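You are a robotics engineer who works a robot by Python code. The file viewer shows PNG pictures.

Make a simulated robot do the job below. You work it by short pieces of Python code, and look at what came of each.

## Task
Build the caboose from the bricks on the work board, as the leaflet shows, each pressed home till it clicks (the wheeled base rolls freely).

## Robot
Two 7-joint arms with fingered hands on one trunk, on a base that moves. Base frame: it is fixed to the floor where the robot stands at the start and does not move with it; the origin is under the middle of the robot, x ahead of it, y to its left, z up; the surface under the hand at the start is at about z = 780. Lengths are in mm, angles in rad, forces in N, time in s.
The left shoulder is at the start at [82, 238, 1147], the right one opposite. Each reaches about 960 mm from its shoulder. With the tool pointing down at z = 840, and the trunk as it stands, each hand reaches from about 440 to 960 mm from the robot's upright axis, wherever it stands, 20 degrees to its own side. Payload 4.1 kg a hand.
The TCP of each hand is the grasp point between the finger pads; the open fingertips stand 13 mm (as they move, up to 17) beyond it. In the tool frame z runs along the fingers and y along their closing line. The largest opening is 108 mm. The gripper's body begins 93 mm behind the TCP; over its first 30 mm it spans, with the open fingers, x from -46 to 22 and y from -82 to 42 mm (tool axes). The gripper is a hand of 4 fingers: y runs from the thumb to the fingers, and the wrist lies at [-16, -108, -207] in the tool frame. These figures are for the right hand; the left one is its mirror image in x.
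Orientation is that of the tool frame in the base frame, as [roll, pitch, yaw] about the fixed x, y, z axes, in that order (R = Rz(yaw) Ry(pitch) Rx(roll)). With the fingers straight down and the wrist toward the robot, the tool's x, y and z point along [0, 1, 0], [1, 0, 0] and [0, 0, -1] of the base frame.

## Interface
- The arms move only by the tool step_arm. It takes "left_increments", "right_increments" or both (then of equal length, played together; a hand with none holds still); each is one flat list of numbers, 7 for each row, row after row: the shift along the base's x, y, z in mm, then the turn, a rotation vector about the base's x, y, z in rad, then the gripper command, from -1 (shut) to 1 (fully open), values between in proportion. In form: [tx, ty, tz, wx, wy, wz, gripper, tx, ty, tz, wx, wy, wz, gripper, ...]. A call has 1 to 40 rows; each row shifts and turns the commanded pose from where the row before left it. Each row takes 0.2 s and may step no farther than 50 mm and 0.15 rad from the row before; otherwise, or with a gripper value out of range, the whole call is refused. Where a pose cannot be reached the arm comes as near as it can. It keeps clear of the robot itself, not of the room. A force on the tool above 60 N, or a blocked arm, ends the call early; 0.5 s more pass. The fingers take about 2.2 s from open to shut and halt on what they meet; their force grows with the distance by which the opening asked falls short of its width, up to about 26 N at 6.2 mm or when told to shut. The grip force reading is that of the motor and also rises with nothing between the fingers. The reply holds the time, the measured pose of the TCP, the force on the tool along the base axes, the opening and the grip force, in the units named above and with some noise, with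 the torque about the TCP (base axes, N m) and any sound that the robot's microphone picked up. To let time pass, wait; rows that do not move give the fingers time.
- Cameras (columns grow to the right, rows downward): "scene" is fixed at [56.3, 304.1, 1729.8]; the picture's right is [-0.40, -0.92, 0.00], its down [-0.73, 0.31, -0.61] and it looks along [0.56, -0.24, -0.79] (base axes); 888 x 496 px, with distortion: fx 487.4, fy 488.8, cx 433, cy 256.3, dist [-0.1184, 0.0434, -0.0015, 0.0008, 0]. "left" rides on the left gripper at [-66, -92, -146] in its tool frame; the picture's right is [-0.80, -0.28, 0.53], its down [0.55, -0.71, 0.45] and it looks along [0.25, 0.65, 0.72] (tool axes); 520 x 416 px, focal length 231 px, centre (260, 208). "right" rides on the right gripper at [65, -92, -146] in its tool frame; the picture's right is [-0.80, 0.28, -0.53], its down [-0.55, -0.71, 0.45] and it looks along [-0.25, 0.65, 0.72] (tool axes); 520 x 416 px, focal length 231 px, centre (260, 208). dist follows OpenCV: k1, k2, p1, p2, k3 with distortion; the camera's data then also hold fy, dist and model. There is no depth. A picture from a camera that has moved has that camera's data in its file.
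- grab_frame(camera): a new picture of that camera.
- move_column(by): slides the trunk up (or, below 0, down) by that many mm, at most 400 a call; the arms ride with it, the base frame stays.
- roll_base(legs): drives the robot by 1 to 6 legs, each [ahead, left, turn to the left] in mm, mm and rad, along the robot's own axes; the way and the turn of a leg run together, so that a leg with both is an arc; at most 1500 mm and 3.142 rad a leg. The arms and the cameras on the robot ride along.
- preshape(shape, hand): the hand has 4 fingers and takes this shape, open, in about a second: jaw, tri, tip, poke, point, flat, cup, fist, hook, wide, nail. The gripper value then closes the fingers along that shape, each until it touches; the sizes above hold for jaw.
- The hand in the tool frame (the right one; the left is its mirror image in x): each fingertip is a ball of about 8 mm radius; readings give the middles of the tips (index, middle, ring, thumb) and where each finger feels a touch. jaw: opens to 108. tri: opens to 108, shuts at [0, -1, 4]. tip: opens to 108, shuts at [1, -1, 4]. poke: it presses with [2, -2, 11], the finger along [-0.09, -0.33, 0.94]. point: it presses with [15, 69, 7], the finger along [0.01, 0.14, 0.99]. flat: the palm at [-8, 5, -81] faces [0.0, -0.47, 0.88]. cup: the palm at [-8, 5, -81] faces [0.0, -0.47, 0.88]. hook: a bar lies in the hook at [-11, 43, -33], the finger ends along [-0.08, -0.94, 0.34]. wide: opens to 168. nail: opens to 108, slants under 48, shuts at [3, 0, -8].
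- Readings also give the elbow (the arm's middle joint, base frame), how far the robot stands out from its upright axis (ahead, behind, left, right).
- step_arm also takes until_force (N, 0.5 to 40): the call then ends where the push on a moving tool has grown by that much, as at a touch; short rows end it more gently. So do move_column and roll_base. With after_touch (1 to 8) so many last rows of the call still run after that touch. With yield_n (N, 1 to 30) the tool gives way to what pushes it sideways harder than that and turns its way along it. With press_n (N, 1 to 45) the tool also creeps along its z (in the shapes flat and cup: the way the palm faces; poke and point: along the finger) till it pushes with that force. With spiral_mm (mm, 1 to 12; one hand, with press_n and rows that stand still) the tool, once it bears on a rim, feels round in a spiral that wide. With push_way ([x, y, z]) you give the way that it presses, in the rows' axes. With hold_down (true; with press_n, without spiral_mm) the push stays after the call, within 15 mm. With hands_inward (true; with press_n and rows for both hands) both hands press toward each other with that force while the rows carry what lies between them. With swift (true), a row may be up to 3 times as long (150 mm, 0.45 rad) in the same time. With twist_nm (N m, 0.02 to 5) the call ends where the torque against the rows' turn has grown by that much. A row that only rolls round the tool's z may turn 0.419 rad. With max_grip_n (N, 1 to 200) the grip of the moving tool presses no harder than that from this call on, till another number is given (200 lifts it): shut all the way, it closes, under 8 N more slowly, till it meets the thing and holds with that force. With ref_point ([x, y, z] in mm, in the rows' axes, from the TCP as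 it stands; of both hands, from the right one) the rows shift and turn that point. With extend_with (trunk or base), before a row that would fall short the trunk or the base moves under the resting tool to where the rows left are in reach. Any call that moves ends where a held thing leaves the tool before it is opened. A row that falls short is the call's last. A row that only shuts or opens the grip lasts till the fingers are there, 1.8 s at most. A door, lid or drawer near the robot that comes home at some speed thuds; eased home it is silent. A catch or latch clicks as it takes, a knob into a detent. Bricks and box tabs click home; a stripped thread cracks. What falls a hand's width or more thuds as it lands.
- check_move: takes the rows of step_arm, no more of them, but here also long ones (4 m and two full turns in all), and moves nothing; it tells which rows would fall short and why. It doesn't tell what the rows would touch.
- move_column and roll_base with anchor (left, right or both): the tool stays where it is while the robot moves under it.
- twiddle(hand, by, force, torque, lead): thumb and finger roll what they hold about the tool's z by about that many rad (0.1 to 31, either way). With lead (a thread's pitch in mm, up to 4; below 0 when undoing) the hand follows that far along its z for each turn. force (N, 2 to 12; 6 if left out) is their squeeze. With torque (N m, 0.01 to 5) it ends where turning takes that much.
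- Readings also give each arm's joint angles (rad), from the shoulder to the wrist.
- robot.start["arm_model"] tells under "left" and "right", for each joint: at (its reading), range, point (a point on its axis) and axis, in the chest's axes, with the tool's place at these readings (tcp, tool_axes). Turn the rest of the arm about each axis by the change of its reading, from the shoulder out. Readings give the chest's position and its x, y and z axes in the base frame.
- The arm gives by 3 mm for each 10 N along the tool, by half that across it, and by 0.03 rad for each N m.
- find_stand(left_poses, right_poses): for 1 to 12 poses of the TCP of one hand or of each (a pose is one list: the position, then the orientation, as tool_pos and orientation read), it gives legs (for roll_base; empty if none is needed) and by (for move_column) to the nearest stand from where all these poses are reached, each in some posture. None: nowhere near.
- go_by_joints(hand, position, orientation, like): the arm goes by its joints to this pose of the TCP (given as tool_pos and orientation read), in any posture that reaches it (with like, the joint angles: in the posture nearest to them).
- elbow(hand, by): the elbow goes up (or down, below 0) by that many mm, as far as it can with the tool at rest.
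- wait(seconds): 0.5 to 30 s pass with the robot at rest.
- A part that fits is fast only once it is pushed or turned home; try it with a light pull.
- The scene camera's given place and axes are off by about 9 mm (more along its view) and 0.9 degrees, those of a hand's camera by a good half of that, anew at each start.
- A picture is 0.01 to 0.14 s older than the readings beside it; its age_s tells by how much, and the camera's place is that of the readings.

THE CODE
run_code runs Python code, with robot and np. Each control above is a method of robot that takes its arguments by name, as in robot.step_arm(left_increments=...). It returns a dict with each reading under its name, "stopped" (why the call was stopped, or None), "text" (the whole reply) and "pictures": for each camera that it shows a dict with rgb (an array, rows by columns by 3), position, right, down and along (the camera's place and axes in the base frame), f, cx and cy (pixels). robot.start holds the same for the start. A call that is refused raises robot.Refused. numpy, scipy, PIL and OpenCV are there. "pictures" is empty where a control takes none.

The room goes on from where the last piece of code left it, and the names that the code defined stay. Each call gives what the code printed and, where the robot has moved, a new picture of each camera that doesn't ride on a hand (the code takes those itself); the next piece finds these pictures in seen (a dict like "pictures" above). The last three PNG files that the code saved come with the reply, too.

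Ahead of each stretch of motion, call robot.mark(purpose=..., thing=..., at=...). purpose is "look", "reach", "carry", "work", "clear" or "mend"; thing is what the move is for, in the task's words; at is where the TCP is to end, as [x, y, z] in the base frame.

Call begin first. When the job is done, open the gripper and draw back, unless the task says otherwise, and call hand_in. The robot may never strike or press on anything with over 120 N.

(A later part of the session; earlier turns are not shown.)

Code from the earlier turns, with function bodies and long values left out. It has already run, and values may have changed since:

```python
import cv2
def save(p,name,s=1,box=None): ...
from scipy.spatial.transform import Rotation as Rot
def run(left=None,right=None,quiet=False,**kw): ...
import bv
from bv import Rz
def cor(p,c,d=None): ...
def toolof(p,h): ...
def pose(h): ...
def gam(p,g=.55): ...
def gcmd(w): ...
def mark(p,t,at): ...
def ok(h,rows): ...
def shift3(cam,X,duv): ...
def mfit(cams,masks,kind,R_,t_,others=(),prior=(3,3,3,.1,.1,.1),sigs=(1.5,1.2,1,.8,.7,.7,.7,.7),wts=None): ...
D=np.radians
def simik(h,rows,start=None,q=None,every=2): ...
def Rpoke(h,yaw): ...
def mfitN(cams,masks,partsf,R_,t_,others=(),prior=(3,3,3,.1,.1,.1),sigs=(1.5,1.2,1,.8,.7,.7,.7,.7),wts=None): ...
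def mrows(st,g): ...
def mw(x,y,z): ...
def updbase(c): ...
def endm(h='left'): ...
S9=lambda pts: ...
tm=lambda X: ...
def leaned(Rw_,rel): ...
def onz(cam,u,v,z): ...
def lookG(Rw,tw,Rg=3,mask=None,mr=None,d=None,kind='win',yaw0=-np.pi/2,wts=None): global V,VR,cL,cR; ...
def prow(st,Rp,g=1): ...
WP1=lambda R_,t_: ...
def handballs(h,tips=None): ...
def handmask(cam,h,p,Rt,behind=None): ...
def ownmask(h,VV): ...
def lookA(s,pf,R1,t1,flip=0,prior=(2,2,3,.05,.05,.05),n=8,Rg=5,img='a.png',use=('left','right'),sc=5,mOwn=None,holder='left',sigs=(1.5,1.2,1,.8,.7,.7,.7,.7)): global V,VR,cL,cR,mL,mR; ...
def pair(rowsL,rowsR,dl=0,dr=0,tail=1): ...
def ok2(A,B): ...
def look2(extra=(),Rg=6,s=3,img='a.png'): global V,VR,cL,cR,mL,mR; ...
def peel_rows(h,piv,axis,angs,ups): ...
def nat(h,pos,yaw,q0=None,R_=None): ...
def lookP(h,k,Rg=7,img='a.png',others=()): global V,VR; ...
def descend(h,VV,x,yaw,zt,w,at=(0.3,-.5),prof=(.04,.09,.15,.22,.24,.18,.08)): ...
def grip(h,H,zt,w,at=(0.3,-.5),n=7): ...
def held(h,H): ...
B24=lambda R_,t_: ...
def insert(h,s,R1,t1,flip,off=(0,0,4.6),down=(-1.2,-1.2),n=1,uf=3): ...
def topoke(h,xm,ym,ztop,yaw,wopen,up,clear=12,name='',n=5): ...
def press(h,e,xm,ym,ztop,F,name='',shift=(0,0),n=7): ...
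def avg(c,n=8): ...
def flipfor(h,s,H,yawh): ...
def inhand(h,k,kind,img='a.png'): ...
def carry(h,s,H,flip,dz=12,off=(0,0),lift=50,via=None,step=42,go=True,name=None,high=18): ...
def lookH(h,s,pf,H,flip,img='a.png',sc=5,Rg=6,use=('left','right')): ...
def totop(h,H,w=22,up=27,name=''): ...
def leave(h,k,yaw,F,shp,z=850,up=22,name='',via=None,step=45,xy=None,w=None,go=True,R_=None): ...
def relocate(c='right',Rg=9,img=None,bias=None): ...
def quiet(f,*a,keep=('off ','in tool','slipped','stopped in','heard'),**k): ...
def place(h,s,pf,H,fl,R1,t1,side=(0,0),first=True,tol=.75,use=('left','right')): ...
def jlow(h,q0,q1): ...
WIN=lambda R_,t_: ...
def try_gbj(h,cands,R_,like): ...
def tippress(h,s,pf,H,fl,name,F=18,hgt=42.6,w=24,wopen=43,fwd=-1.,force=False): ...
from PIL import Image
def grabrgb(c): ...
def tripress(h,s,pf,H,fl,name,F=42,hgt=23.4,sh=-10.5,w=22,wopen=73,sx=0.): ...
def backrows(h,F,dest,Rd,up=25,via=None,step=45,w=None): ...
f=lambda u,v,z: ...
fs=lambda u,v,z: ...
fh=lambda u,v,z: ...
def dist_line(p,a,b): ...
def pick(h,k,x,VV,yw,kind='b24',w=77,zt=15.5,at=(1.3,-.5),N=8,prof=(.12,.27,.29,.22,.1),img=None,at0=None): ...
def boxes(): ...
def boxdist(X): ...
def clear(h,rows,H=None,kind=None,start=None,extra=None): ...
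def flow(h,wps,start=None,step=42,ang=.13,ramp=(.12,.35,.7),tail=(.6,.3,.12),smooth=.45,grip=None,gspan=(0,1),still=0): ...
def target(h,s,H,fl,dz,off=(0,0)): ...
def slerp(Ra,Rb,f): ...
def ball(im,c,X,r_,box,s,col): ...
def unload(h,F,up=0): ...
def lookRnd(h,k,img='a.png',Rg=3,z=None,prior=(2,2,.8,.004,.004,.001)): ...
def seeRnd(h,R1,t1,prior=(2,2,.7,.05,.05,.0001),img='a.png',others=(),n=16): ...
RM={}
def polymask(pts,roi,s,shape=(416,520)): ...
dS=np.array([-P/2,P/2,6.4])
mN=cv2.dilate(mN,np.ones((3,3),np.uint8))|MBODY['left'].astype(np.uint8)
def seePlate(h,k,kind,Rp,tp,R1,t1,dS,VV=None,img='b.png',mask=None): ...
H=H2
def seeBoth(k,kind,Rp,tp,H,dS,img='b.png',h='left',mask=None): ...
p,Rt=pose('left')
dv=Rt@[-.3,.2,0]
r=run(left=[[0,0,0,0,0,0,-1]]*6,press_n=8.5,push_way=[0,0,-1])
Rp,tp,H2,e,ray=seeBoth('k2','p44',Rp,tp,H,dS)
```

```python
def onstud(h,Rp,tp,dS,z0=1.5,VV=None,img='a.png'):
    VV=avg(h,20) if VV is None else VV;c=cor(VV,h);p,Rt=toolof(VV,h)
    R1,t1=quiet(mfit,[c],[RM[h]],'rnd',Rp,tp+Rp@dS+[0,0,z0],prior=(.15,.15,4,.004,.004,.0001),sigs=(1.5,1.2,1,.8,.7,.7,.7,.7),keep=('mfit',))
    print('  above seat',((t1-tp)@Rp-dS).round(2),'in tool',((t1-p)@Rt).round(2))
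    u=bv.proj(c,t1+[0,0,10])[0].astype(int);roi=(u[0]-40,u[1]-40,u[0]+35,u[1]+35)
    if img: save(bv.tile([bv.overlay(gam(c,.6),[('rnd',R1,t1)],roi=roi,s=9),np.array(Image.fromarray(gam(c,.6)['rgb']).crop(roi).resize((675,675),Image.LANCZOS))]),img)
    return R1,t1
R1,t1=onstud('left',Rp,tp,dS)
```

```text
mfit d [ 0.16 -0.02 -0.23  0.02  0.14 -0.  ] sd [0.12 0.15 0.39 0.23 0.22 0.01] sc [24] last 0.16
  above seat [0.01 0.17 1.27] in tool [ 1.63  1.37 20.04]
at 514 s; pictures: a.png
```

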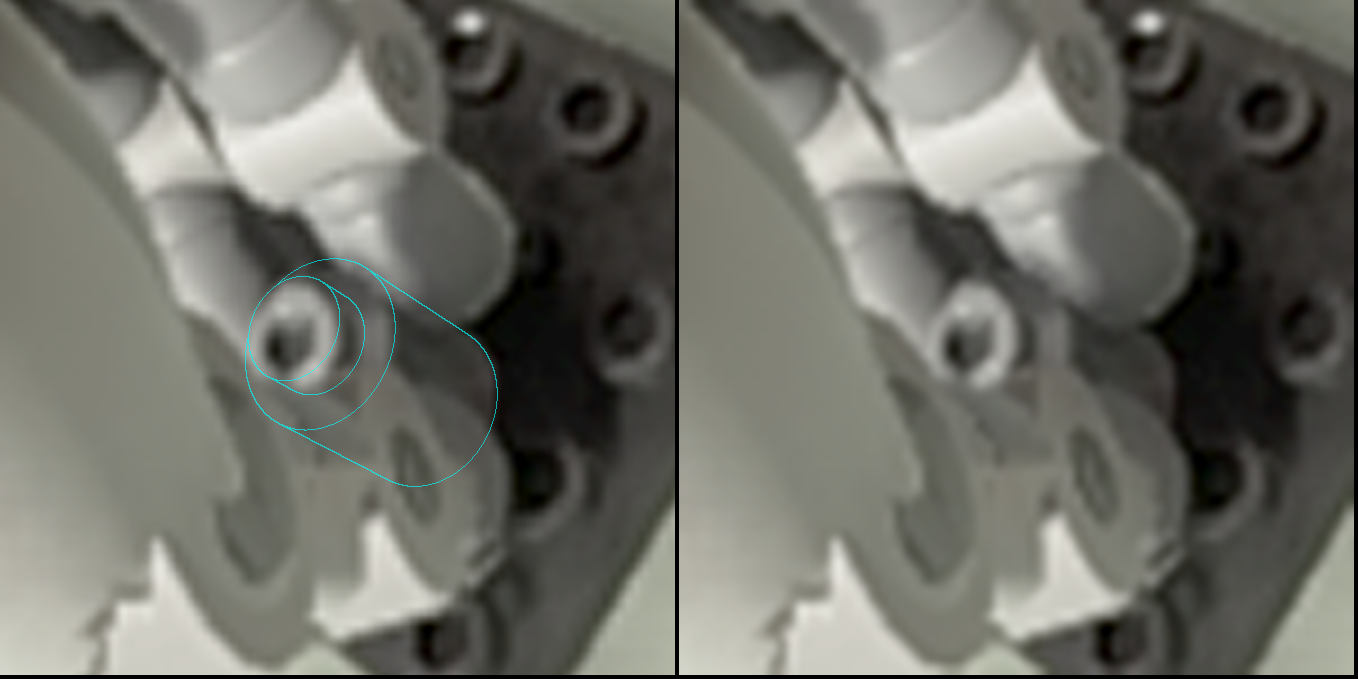

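```python
r=run(left=[[0,0,0,0,0,0,-1]]*5,press_n=8.5,push_way=[0,0,-1],max_grip_n=11);print(r['left_fingertips'])
Rp,tp,H2,e,ray=seeBoth('k2','p44',Rp,tp,H,dS,img=None)
R1,t1=onstud('left',Rp,tp,dS,z0=.5)
```

```text
t 515.1 stopped: None
  left pos [534.5, 301.9, 814.8] ori [-3.141, 0.0, -0.578] F [-0.7, -0.7, 6.2] T [-0.01, 0.02, 0.05] w 5.6 gf 10.8
   left_mean force : [0.34, 0.23, 6.74]
   left_touch : [[-6.5, 5.8, 7.3], [5.8, 6.0, 4.2], None, [-0.3, -8.3, 4.4]]
   right_mean force : [-0.13, -0.03, 0.09]
   left joints allow a turn about the tool's z of : [2.443, -0.873]
[[-9.7, 8.4, 4.0], [9.4, 9.8, 4.3], [26.5, -5.0, -71.7], [-0.2, -11.8, 2.7]]
  handle in tool [ 1.8   1.86 20.84] tilt [-0.2 -1.9] | stud in tool [ 1.35  1.22 19.94] plate yaw -91.1
  handle-stud (tool) [0.45 0.64 0.9 ]  if at height 4.2: [-1.62 -2.31]  3.2: [-1.22 -1.73]  0: [0.09 0.12]
  mfit d [ 0.27  0.    0.12  0.01  0.28 -0.  ] sd [0.1  0.15 0.27 0.23 0.21 0.01] sc [17] last 0.03
  above seat [-0.01  0.27  0.62] in tool [ 1.57  1.07 19.33]
at 515 s; pictures: scene, a.png
```

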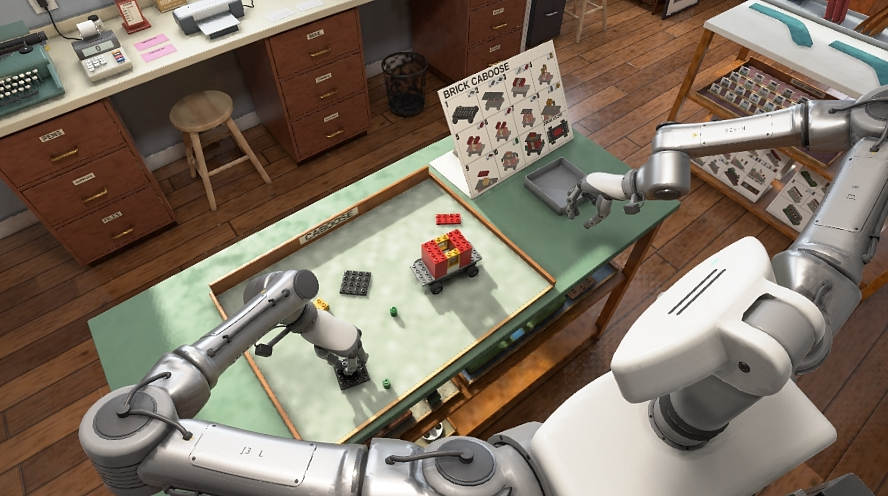

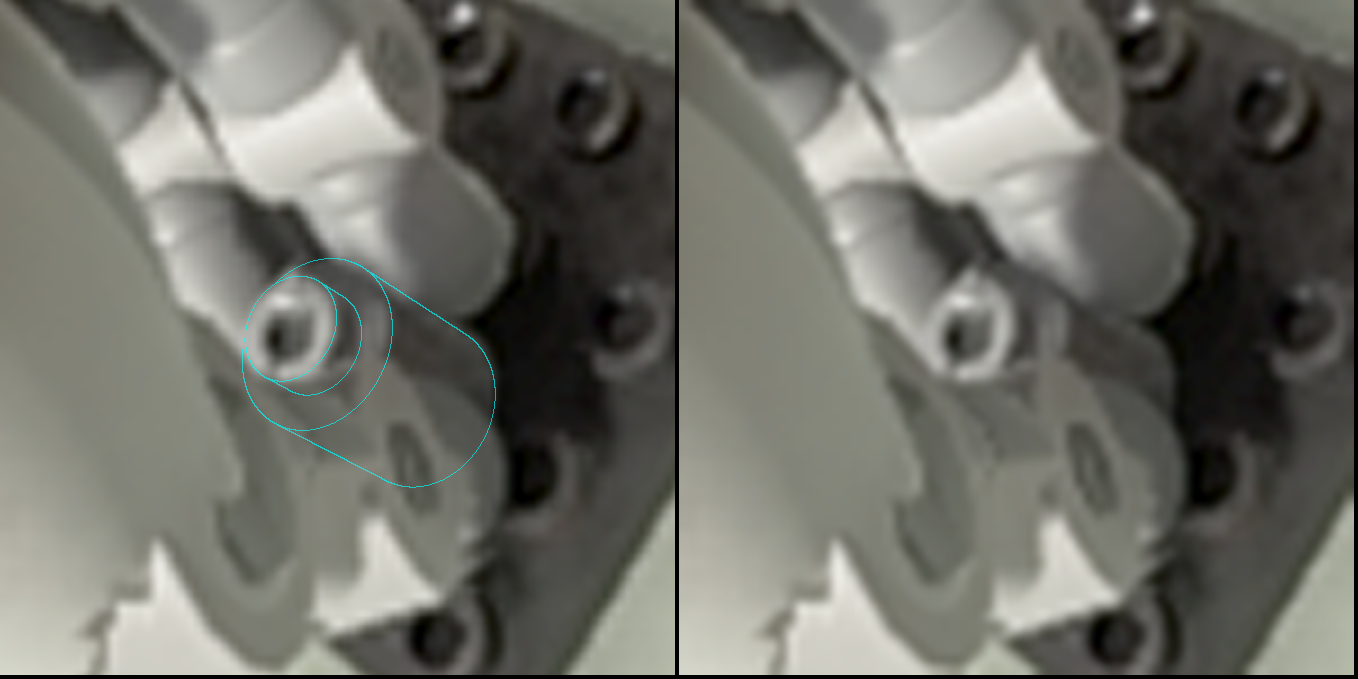

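```python
r=run(left=[[0,0,0,0,0,0,-1]]*5,press_n=15,push_way=[0,0,-1],max_grip_n=13);print(r['left_fingertips'])
Rp,tp,H2,e,ray=seeBoth('k2','p44',Rp,tp,H,dS,img=None)
R1,t1=onstud('left',Rp,tp,dS,z0=.5)
```

```text
t 516.6 stopped: None
  left pos [534.4, 301.6, 814.5] ori [3.141, 0.002, -0.578] F [-0.8, 1.0, 14.5] T [-0.01, 0.1, -0.02] w 6.8 gf 13.1
   left_mean force : [-0.12, 0.82, 13.32]
   left_touch : [[-7.9, 6.7, 9.2], [6.3, 5.8, 3.7], None, [0.8, -8.0, 4.0]]
   right_mean force : [0.07, -0.05, -0.05]
   left joints allow a turn about the tool's z of : [2.443, -0.873]
[[-9.4, 7.3, 4.0], [10.0, 9.8, 2.7], [26.5, -5.0, -71.7], [-0.2, -11.8, 2.7]]
  handle in tool [ 2.12  1.92 20.94] tilt [-0.3 -1.7] | stud in tool [ 1.56  1.3  20.42] plate yaw -91.2
  handle-stud (tool) [0.56 0.63 0.52]  if at height 4.2: [-1.36 -2.11]  3.2: [-0.96 -1.53]  0: [0.35 0.32]
  mfit d [ 0.35  0.    0.45 -0.01  0.35  0.  ] sd [0.1  0.14 0.25 0.22 0.2  0.01] sc [14] last 0.02
  above seat [-0.02  0.36  0.95] in tool [ 1.85  1.1  19.47]
at 517 s; pictures: scene, a.png
```

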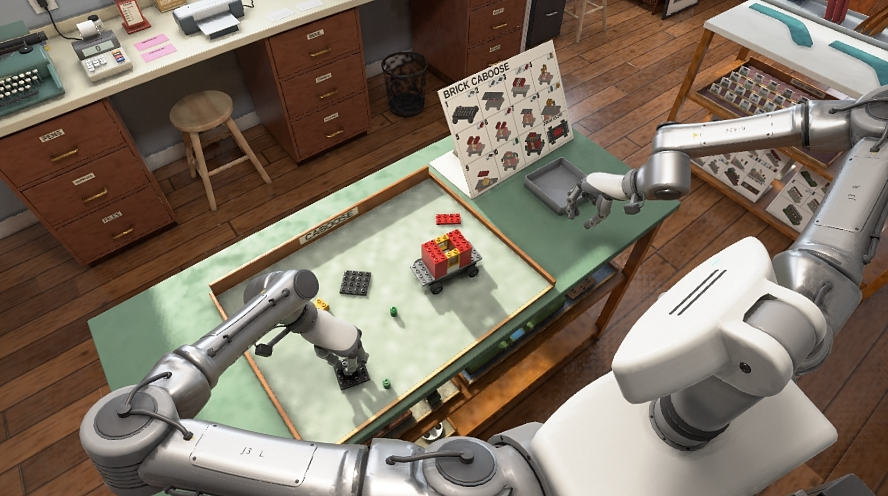

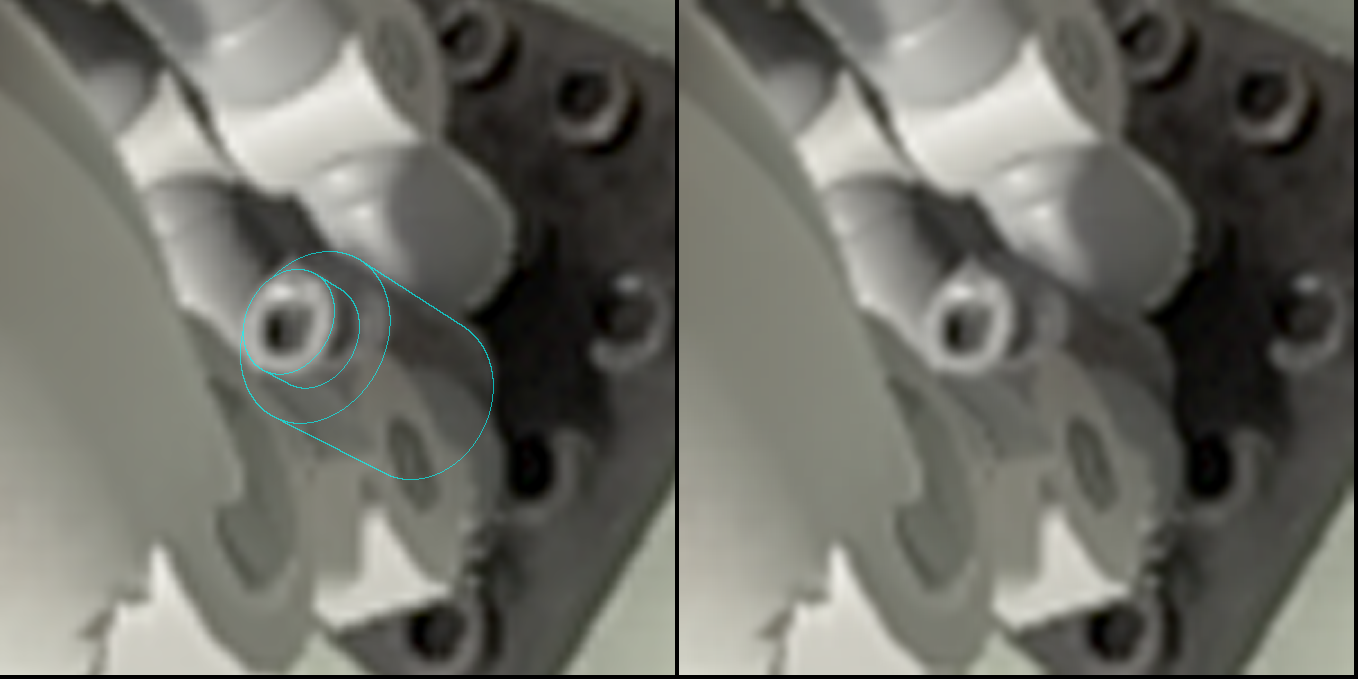

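```python
g=gcmd(17)
r=run(left=[[0,0,6.5,0,0,0,-1],[0,0,0,0,0,0,g],[0,0,2.5,0,0,0,g],[0,0,1.8,0,0,0,g],[0,0,0,0,0,0,g]],max_grip_n=12);print(r['left_fingertips'])
Rp,tp,H2,e,ray=seeBoth('k2','p44',Rp,tp,H,dS,img=None,mask=mN|ownmask('left',avg('left',1)))
R1,t1=onstud('left',Rp,tp,dS,z0=.5)
```

```text
t 519.0 stopped: None
  left pos [535.3, 302.0, 819.8] ori [-3.141, 0.002, -0.578] F [1.4, 0.0, 0.2] T [-0.07, -0.03, -0.02] w 17.3 gf 0.1
   left joints allow a turn about the tool's z of : [2.443, -0.873]
[[-9.0, 16.4, 4.0], [10.2, 16.8, 4.3], [27.3, -7.2, -59.9], [-1.1, -17.4, 2.7]]
  handle in tool [ 0.63 -0.62 21.1 ] tilt [-1.2 -0.8] | stud in tool [ 1.66  0.68 24.75] plate yaw -93.2
  handle-stud (tool) [-1.03 -1.29 -3.65]  if at height 4.2: [-1.25 -1.6 ]  3.2: [-0.85 -1.04]  0: [0.43 0.76]
  mfit d [ 0.36 -0.    0.29 -0.02  0.38  0.  ] sd [0.1  0.14 0.26 0.22 0.2  0.01] sc [19] last 0.06
  above seat [-0.02  0.36  0.79] in tool [ 1.96  0.48 23.96]
at 519 s; pictures: scene, a.png
```

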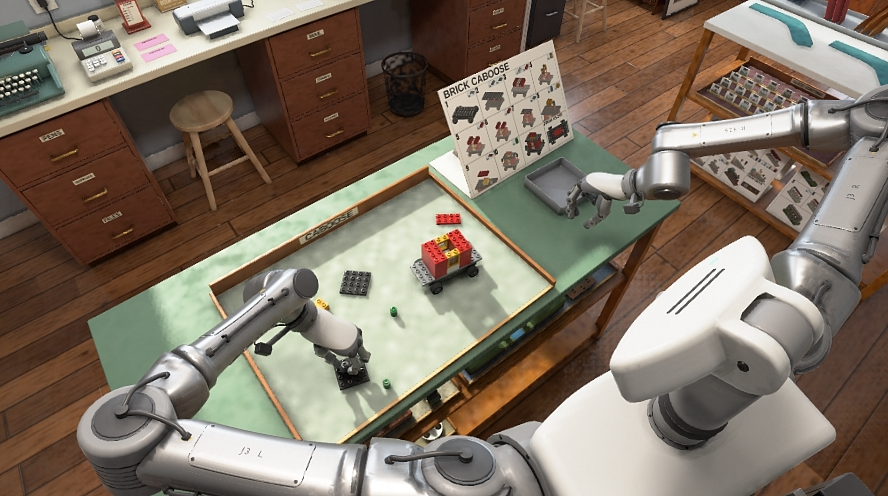

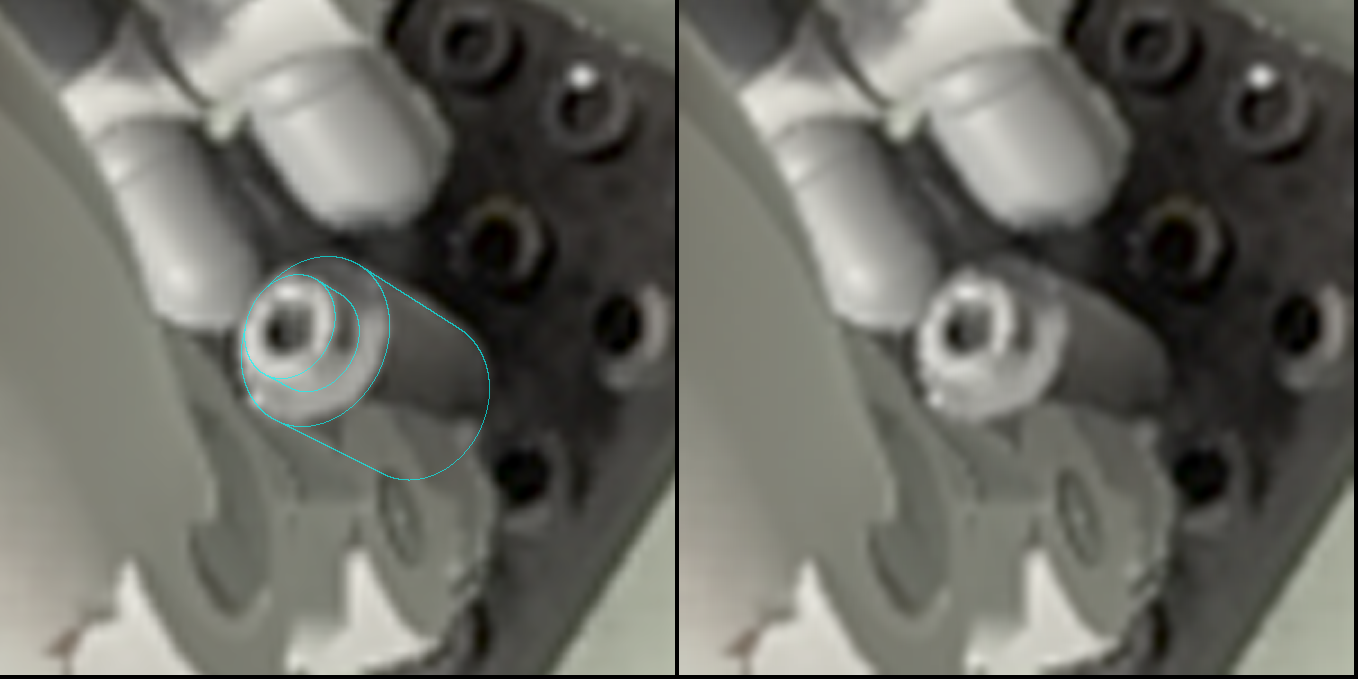

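```python
p,Rt=pose('left');dv=Rt@[.4,-.5,1.0]
r=run(left=[np.r_[dv,0,0,0,gcmd(13)],[0,0,0,0,0,0,-1]],max_grip_n=13);print(r['left_fingertips'])
r=run(left=[[0,0,0,0,0,0,-1]]*5,press_n=8,push_way=[0,0,-1]);print(r['left_fingertips'])
Rp,tp,H2,e,ray=seeBoth('k2','p44',Rp,tp,H,dS,img=None)
R1,t1=onstud('left',Rp,tp,dS,z0=.5)
```

```text
t 520.0 stopped: None
  left pos [534.1, 302.5, 819.1] ori [3.141, 0.002, -0.578] F [0.2, -0.1, -0.4] T [0.01, 0.02, 0.02] w 11.7 gf 0.0
   left joints allow a turn about the tool's z of : [2.443, -0.873]
[[-9.1, 9.1, 4.4], [10.2, 13.5, 4.8], [26.4, -8.5, -60.3], [-1.1, -17.4, 2.7]]
t 521.5 stopped: None
  left pos [535.5, 302.5, 815.1] ori [-3.135, -0.001, -0.577] F [0.9, 2.5, 8.3] T [0.11, -0.04, 0.0] w 8.3 gf 13.6
   left_mean force : [0.44, 1.42, 5.46]
   left_touch : [[-3.7, 0.7, 2.0], [9.1, 7.7, 5.3], None, [0.6, -9.4, 6.0]]
   right_mean force : [-0.06, -0.06, -0.13]
   left joints allow a turn about the tool's z of : [2.443, -0.873]
[[-8.0, 2.1, 1.3], [9.6, 12.8, 4.1], [27.3, -5.7, -69.9], [-0.9, -11.5, 2.5]]
  handle in tool [ 1.08  0.92 20.95] tilt [ 0.2 -0.8] | stud in tool [ 4.27 -1.17 19.67] plate yaw -93.4
  handle-stud (tool) [-3.19  2.09  1.29]  if at height 4.2: [-5.39 -1.05]  3.2: [-4.99 -0.48]  0: [-3.7   1.35]
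  mfit d [0.04 0.   1.8  0.   0.02 0.  ] sd [0.14 0.15 0.66 0.23 0.22 0.01] sc [37] last 0.27
  above seat [-0.02  0.04  2.3 ] in tool [ 4.3  -1.2  17.37]
at 521 s; pictures: scene, a.png
```

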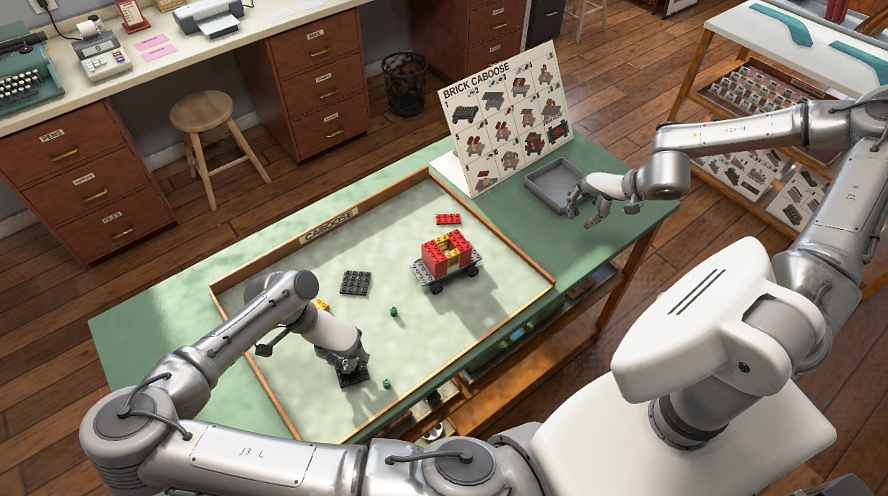

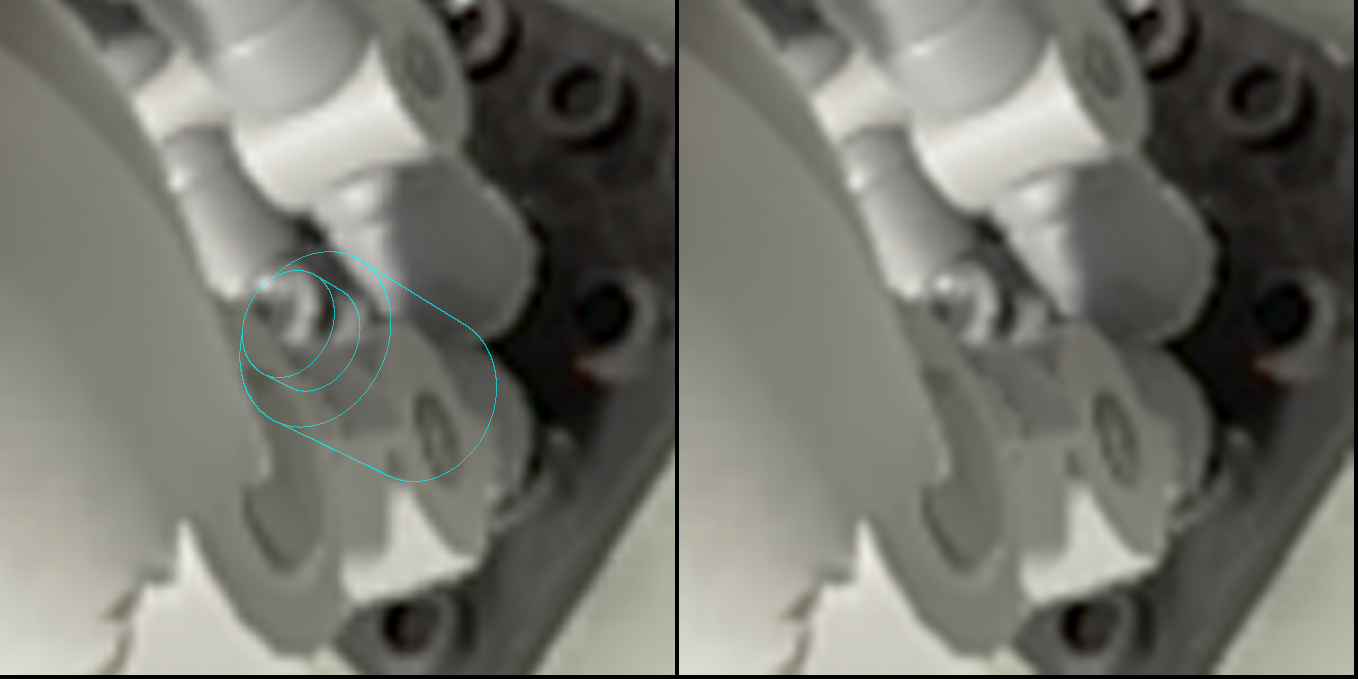

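```python
VV=avg('left',30);c=cor(VV,'left');p,Rt=toolof(VV,'left')
save(gam(VV,.55),'l.png',10,(225,205,330,310))
m2=mN.copy();m2=cv2.dilate(m2,np.ones((7,7),np.uint8))
Rp,tp,H2,e,ray=seeBoth('k2','p44',Rp,tp,H,dS,img='b.png',mask=m2)
for hz in (0,1,2,3): print(hz,(bv.proj(c,tp+Rp@dS+[0,0,23.4+hz])[0]-[225,205]+.5)*10)
```

```text
handle in tool [ 1.08  0.87 20.96] tilt [ 0.3 -0.8] | stud in tool [ 5.72  1.46 19.23] plate yaw -93.4
  handle-stud (tool) [-4.64 -0.58  1.73]  if at height 4.2: [-7.02 -3.98]  3.2: [-6.62 -3.4 ]  0: [-5.33 -1.57]
0 [289.19 507.16]
1 [282.24 503.36]
2 [275.24 499.53]
3 [268.18 495.67]
at 521 s; pictures: l.png, b.png
```

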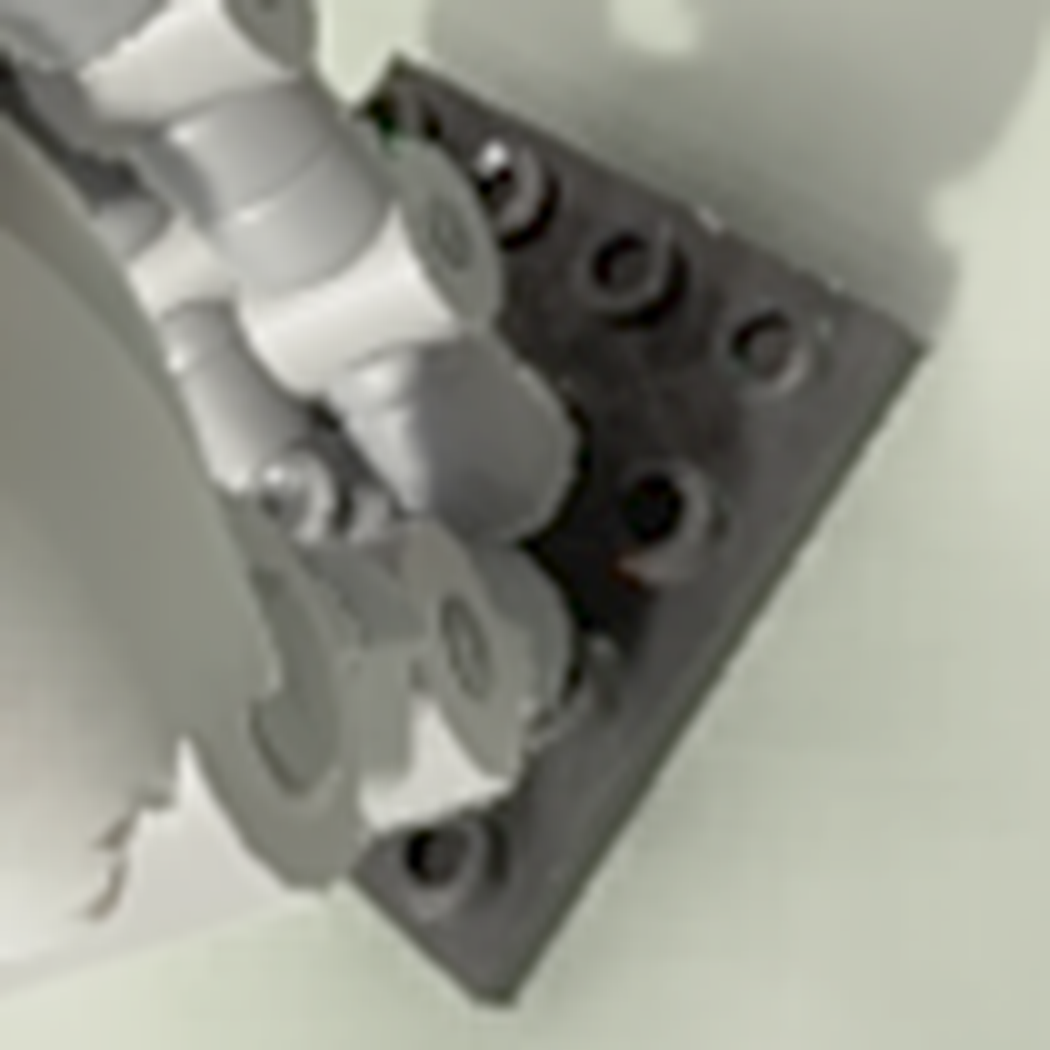

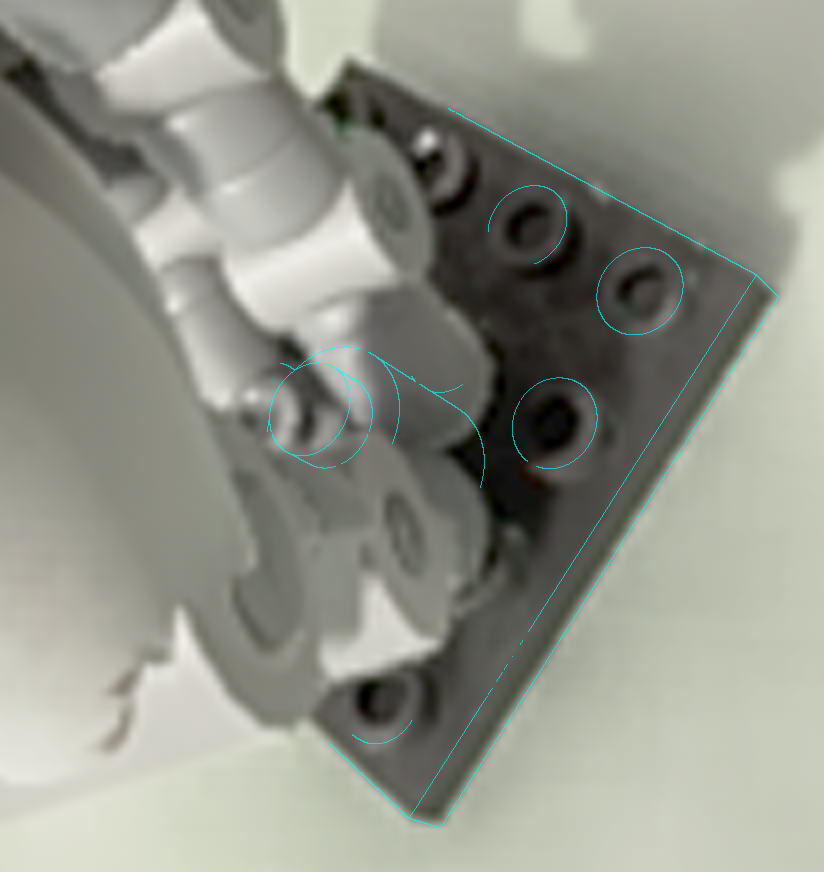

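```python
VB={'left':np.array([1.7,1.9,3.8])}
p,Rt=pose('left');g=gcmd(24);dv=Rt@[4.0+9.4,-.4-19.3,0]
mark('work','grey round brick (chimney), as a handle for the roof plate',p+dv+[0,0,20])
r=run(left=[[0,0,3.5,0,0,0,-1],[0,0,0,0,0,0,g],[0,0,13,0,0,0,g],[0,0,12,0,0,0,g],np.r_[dv*.6+[0,0,1],0,0,0,g],np.r_[dv*.4,0,0,0,g],[0,0,0,0,0,0,g]],max_grip_n=7);print(r['left_fingertips'])
def seeH(h,kind,Rp,tp,dS,dz=.5,img='b.png',hk='rnd',Rg=5,m=None,prior=(3,3,3,.004,.004,.05),yh=0.):
    """plate with its handle as one body"""
    VV=avg(h,16);c=cor(VV,h);p,Rt=toolof(VV,h);m=ownmask(h,VV) if m is None else m
    pf=lambda R_,t_:[(kind,R_,t_),(hk,R_@Rz(yh),t_+R_@(dS+[0,0,dz]))]
    d,s1,s2=bv.coarse(c,pf(Rp,tp),[],m,Rg);tp=tp.copy();tp[:2]+=shift3(c,tp+[0,0,6],d)[:2]
    Rp,tp=quiet(mfitN,[c],[m],pf,Rp,tp,prior=prior,sigs=(1.2,1,.8,.7,.7,.7,.7,.7,.7,.7),keep=())
    s=(tp+Rp@dS-p)@Rt;print('  plate',tp.round(1),Rot.from_matrix(Rp).as_euler('xyz',degrees=True).round(1),'stud in tool (free)',s.round(2),'true',(s-VB[h]).round(2),'coarse',d)
    if img: save(bv.overlay(gam(c,.55),pf(Rp,tp),roi=bv.roi_of(c,pf(Rp,tp),8),s=8,mask=m),img)
    return Rp,tp,s-VB[h],VV
Rp,tp,s,VV=seeH('left','p44',Rp,tp,dS,dz=1)
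```

```text
t 524.1 stopped: None
  left pos [557.3, 311.6, 841.6] ori [-3.14, 0.0, -0.578] F [-0.4, 0.0, 0.9] T [0.02, 0.02, 0.01] w 25.7 gf 0.0
   left joints allow a turn about the tool's z of : [2.269, -1.047]
[[-10.1, 18.8, 3.7], [8.9, 20.0, 4.2], [27.0, -8.6, -59.8], [1.4, -20.4, 2.1]]
  plate [532.6 290.  787.9] [ -0.2   0.5 -95.9] stud in tool (free) [-6.78 20.57 46.26] true [-8.48 18.67 42.46] coarse [0. 3.]
at 524 s; pictures: scene, b.png
```

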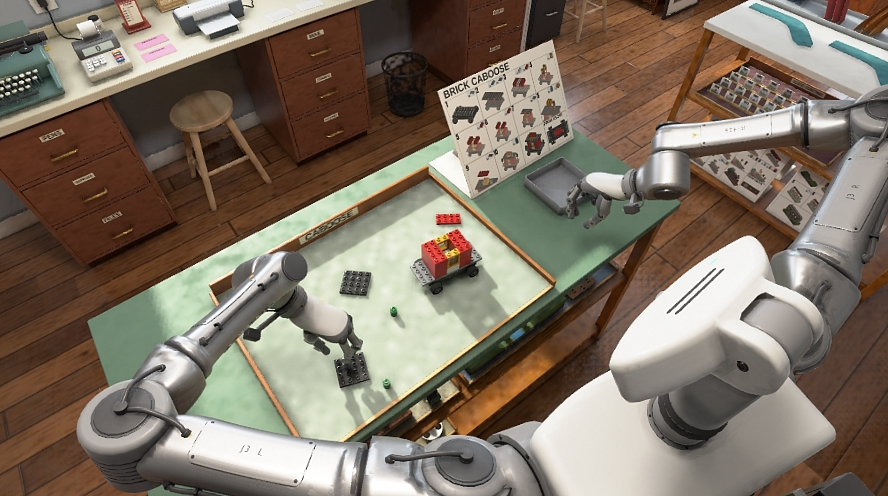

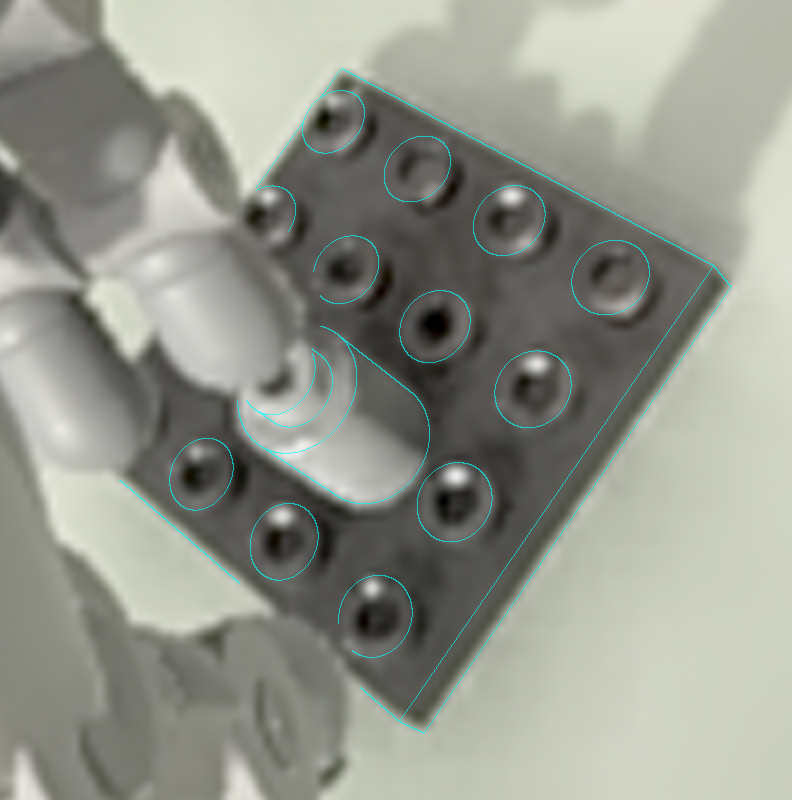

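```python
p,Rt=pose('left');dv=Rt@[1.2,-.3,4.3]
r=run(left=[np.r_[dv,0,0,0,g]]+[[0,0,0,0,0,0,g]]*6,press_n=10,push_way=[0,0,-1]);print(r['left_fingertips'])
Rp,tp,s,VV=seeH('left','p44',Rp,tp,dS,dz=0)
```

```text
t 526.0 stopped: None
  left pos [557.8, 311.1, 833.5] ori [3.141, 0.004, -0.581] F [-1.2, 1.5, 11.4] T [-0.11, 0.23, -0.06] w 25.6 gf 0.1
   left_mean force : [-1.96, 0.92, 9.51]
   left_touch : [[-9.0, 18.9, 11.8], None, None, None]
   right_mean force : [0.01, 0.02, 0.2]
   left joints allow a turn about the tool's z of : [2.269, -1.047]
   heard : click
[[-9.6, 18.5, 3.3], [8.9, 20.0, 4.2], [27.0, -8.6, -59.8], [1.4, -20.4, 2.1]]
  plate [530.8 289.1 787.2] [ -0.3   0.5 -96. ] stud in tool (free) [-7.55 20.68 39.52] true [-9.25 18.78 35.72] coarse [ 0. -2.]
at 526 s; pictures: scene, b.png
```

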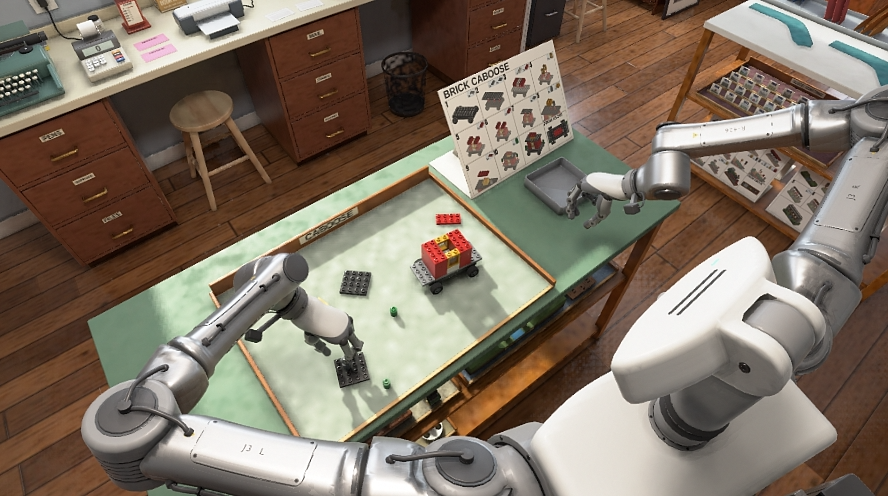

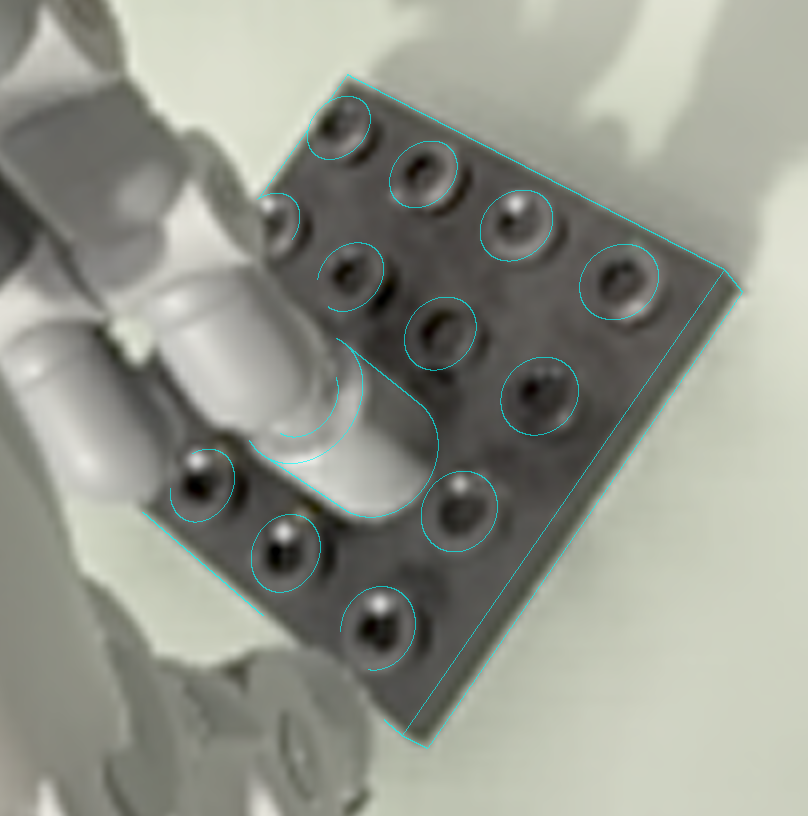

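```python
def around(h,s,F,zt=17.4,at=(-.5,.6),w=25,up=4,name=None):
    p,Rt=pose(h);g=gcmd(w);dv=Rt@[s[0]-at[0],s[1]-at[1],0];dz=s[2]-zt+up
    if name: mark('reach',name,p+dv-[0,0,s[2]-zt])
    return run(**{h:[[0,0,.55*F+up*.6,0,0,0,g],np.r_[dv*.5+[0,0,up*.4],0,0,0,g],np.r_[dv*.45-[0,0,dz*.08],0,0,0,g],np.r_[dv*.05-[0,0,dz*.42],0,0,0,g],[0,0,-dz*.35,0,0,0,g],[0,0,-dz*.15+1,0,0,0,g],[0,0,0,0,0,0,g]]},max_grip_n=7)
r=around('left',s,11,name='black 4x4 roof plate, by the round brick on it');print(r['left_fingertips'])
Rp,tp,s,VV=seeH('left','p44',Rp,tp,dS,dz=0)
```

```text
t 527.6 stopped: None
  left pos [540.5, 300.5, 819.1] ori [3.14, 0.004, -0.583] F [0.0, 0.0, -0.1] T [-0.05, 0.01, 0.02] w 26.0 gf 0.1
   left joints allow a turn about the tool's z of : [2.443, -0.873]
[[-8.7, 20.0, 3.9], [8.9, 20.0, 4.2], [27.0, -8.6, -59.8], [1.4, -20.4, 2.1]]
  plate [530.8 289.1 788.4] [ -0.4   0.3 -96.1] stud in tool (free) [ 0.71  2.78 23.62] true [-0.99  0.88 19.82] coarse [-1.  0.]
at 528 s; pictures: scene, b.png
```

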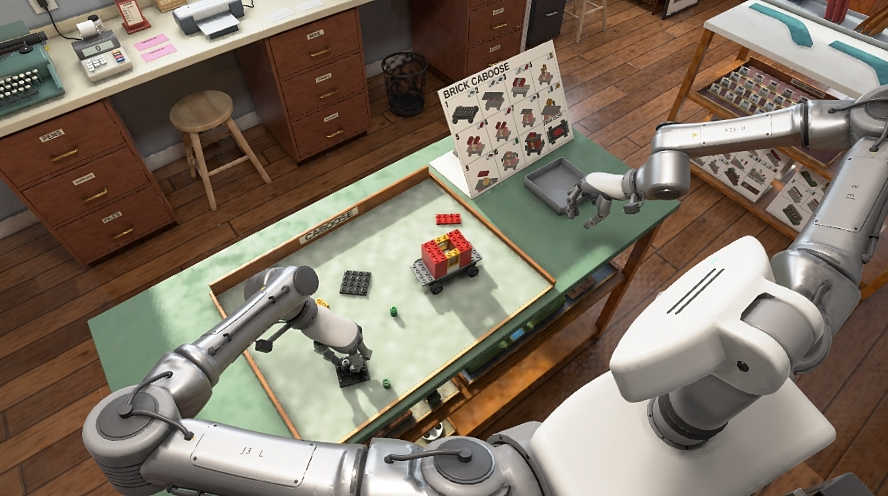

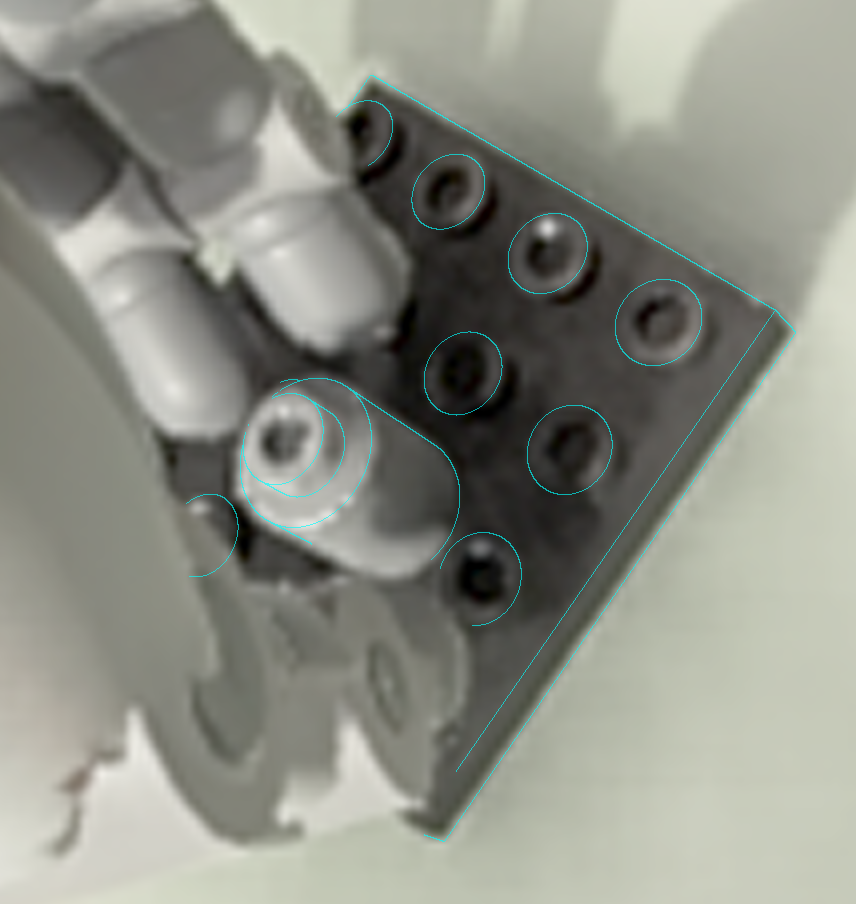

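```python
p,Rt=pose('left');dv=Rt@[-.5,.2,2.6]
r=run(left=[np.r_[dv,0,0,0,gcmd(21)],[0,0,0,0,0,0,-1],[0,0,0,0,0,0,-1]],max_grip_n=7);print(r['left_fingertips'])
Rp,tp,s,VV=seeH('left','p44',Rp,tp,dS,dz=0,m=mN&RM['left'])
```

```text
t 529.3 stopped: None
  left pos [541.4, 301.0, 816.4] ori [3.14, 0.004, -0.581] F [0.2, 0.5, -0.2] T [-0.01, -0.02, -0.03] w 7.2 gf 7.0
   left_mean force : [-0.54, 0.18, 0.26]
   left_touch : [[-5.8, 6.3, 4.2], [4.2, 6.3, 3.6], None, [0.2, -6.8, 2.5]]
   right_mean force : [0.0, 0.13, 0.13]
   left joints allow a turn about the tool's z of : [2.443, -0.873]
[[-10.1, 9.9, 3.9], [9.5, 9.8, 3.6], [27.3, -7.9, -63.5], [0.2, -14.1, 2.9]]
  plate [532.1 291.3 787.1] [ -0.5   0.5 -94.8] stud in tool (free) [ 0.84  1.73 21.28] true [-0.86 -0.17 17.48] coarse [2. 3.]
at 529 s; pictures: scene, b.png
```

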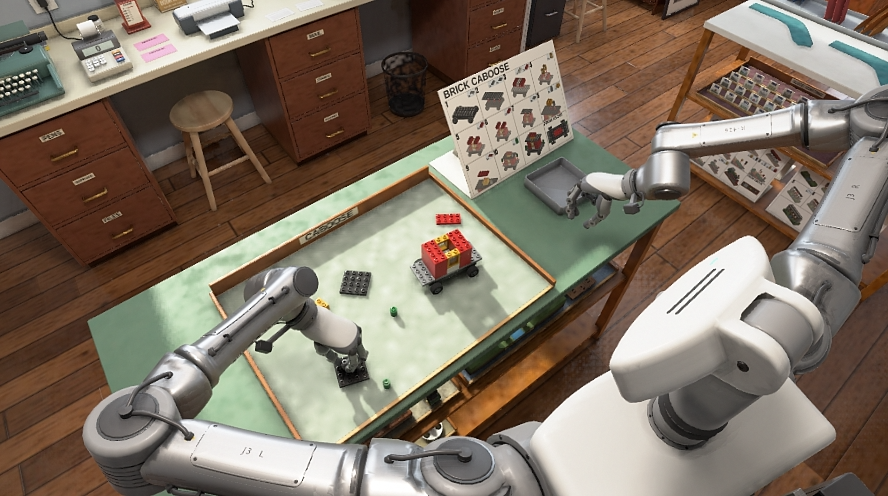

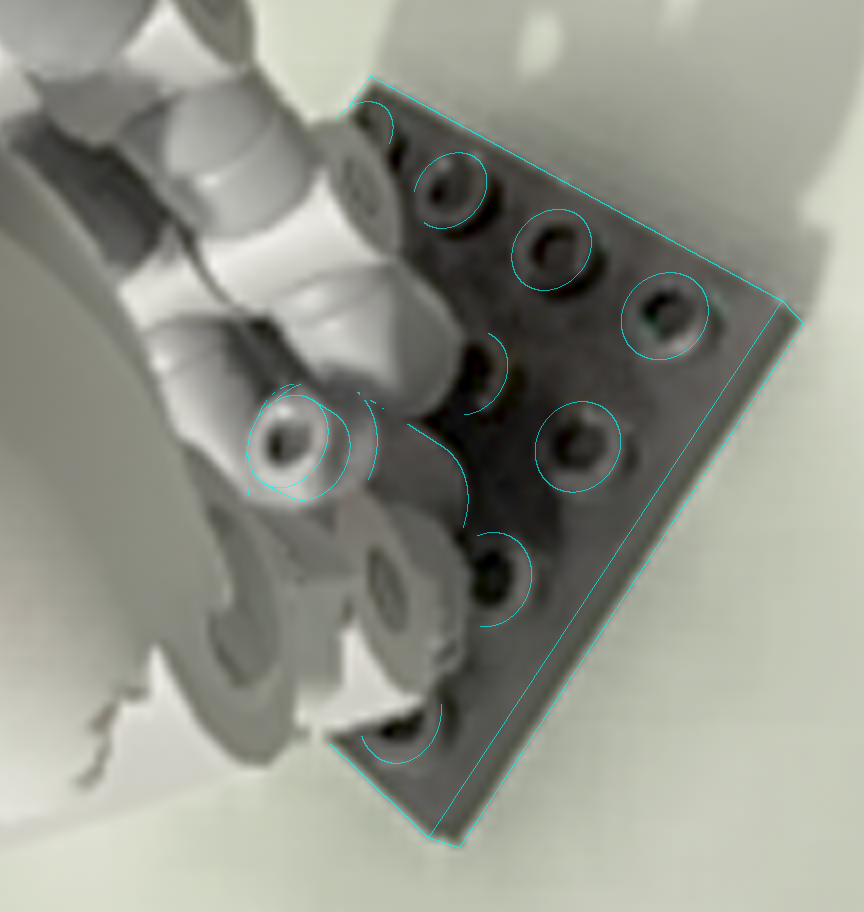

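```python
PH=lambda R_,t_:[('p44',R_,t_),('rnd',R_,t_+R_@dS)]
p,Rt=toolof(VV,'left');H=(Rt.T@Rp,(tp-p)@Rt);fl=flipfor('left','roofL',H,D(-112));print(fl)
a,Ra=target('left','roofL',H,fl,13)
mark('carry','black 4x4 roof plate, left',a)
r=run(left=[[0,0,3,0,0,0,-1],[0,-1,7,0,0,0,-1],[1,-2,7,0,0,0,-1]]);print(r['left_fingertips'])
Rp,tp,s,VV=seeH('left','p44',*held('left',H),dS,dz=0,m=mN&RM['left'],prior=(2,2,2,.06,.06,.06))
p,Rt=toolof(VV,'left');H=(Rt.T@Rp,(tp-p)@Rt)
a,Ra=target('left','roofL',H,fl,13)
rows=flow('left',[(p+[15,-25,40],Rt),((640,125,a[2]+12),slerp(Rt,Ra,.75)),(a+[-3,10,10],Ra),(a,Ra)],step=36,ramp=(.25,.6),still=1)
print(len(rows),ok('left',rows));simik('left',rows,every=0);clear('left',rows,H,'p44')
```

```text
0
t 530.4 stopped: None
  left pos [541.9, 296.7, 832.3] ori [3.14, 0.004, -0.581] F [1.0, 0.4, 0.4] T [0.0, 0.0, 0.03] w 6.5 gf 7.0
   left_touch : [[-6.2, 5.8, 4.2], [6.0, 5.9, 4.7], None, [-0.1, -6.7, 3.5]]
   left joints allow a turn about the tool's z of : [2.443, -1.047]
[[-10.1, 9.9, 3.9], [9.7, 8.7, 4.1], [26.7, -5.7, -70.9], [0.2, -14.1, 2.9]]
  plate [533.8 289.  803.7] [ -0.4   1.8 -94.6] stud in tool (free) [ 0.76  1.36 21.29] true [-0.94 -0.54 17.49] coarse [0. 0.]
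14 True
  end q [ 1.44  0.8  -1.28  1.57  2.17 -1.14 -1.05] margin 0.70 max step 0.08
  clearance piece [187, 175, 152, 124, 99, 80, 65, 41, 22, 20, 15, 12, 10, 10]
  clearance hand  [190, 184, 171, 152, 128, 109, 88, 69, 49, 35, 30, 26, 24, 24]
at 530 s; pictures: scene, b.png
```

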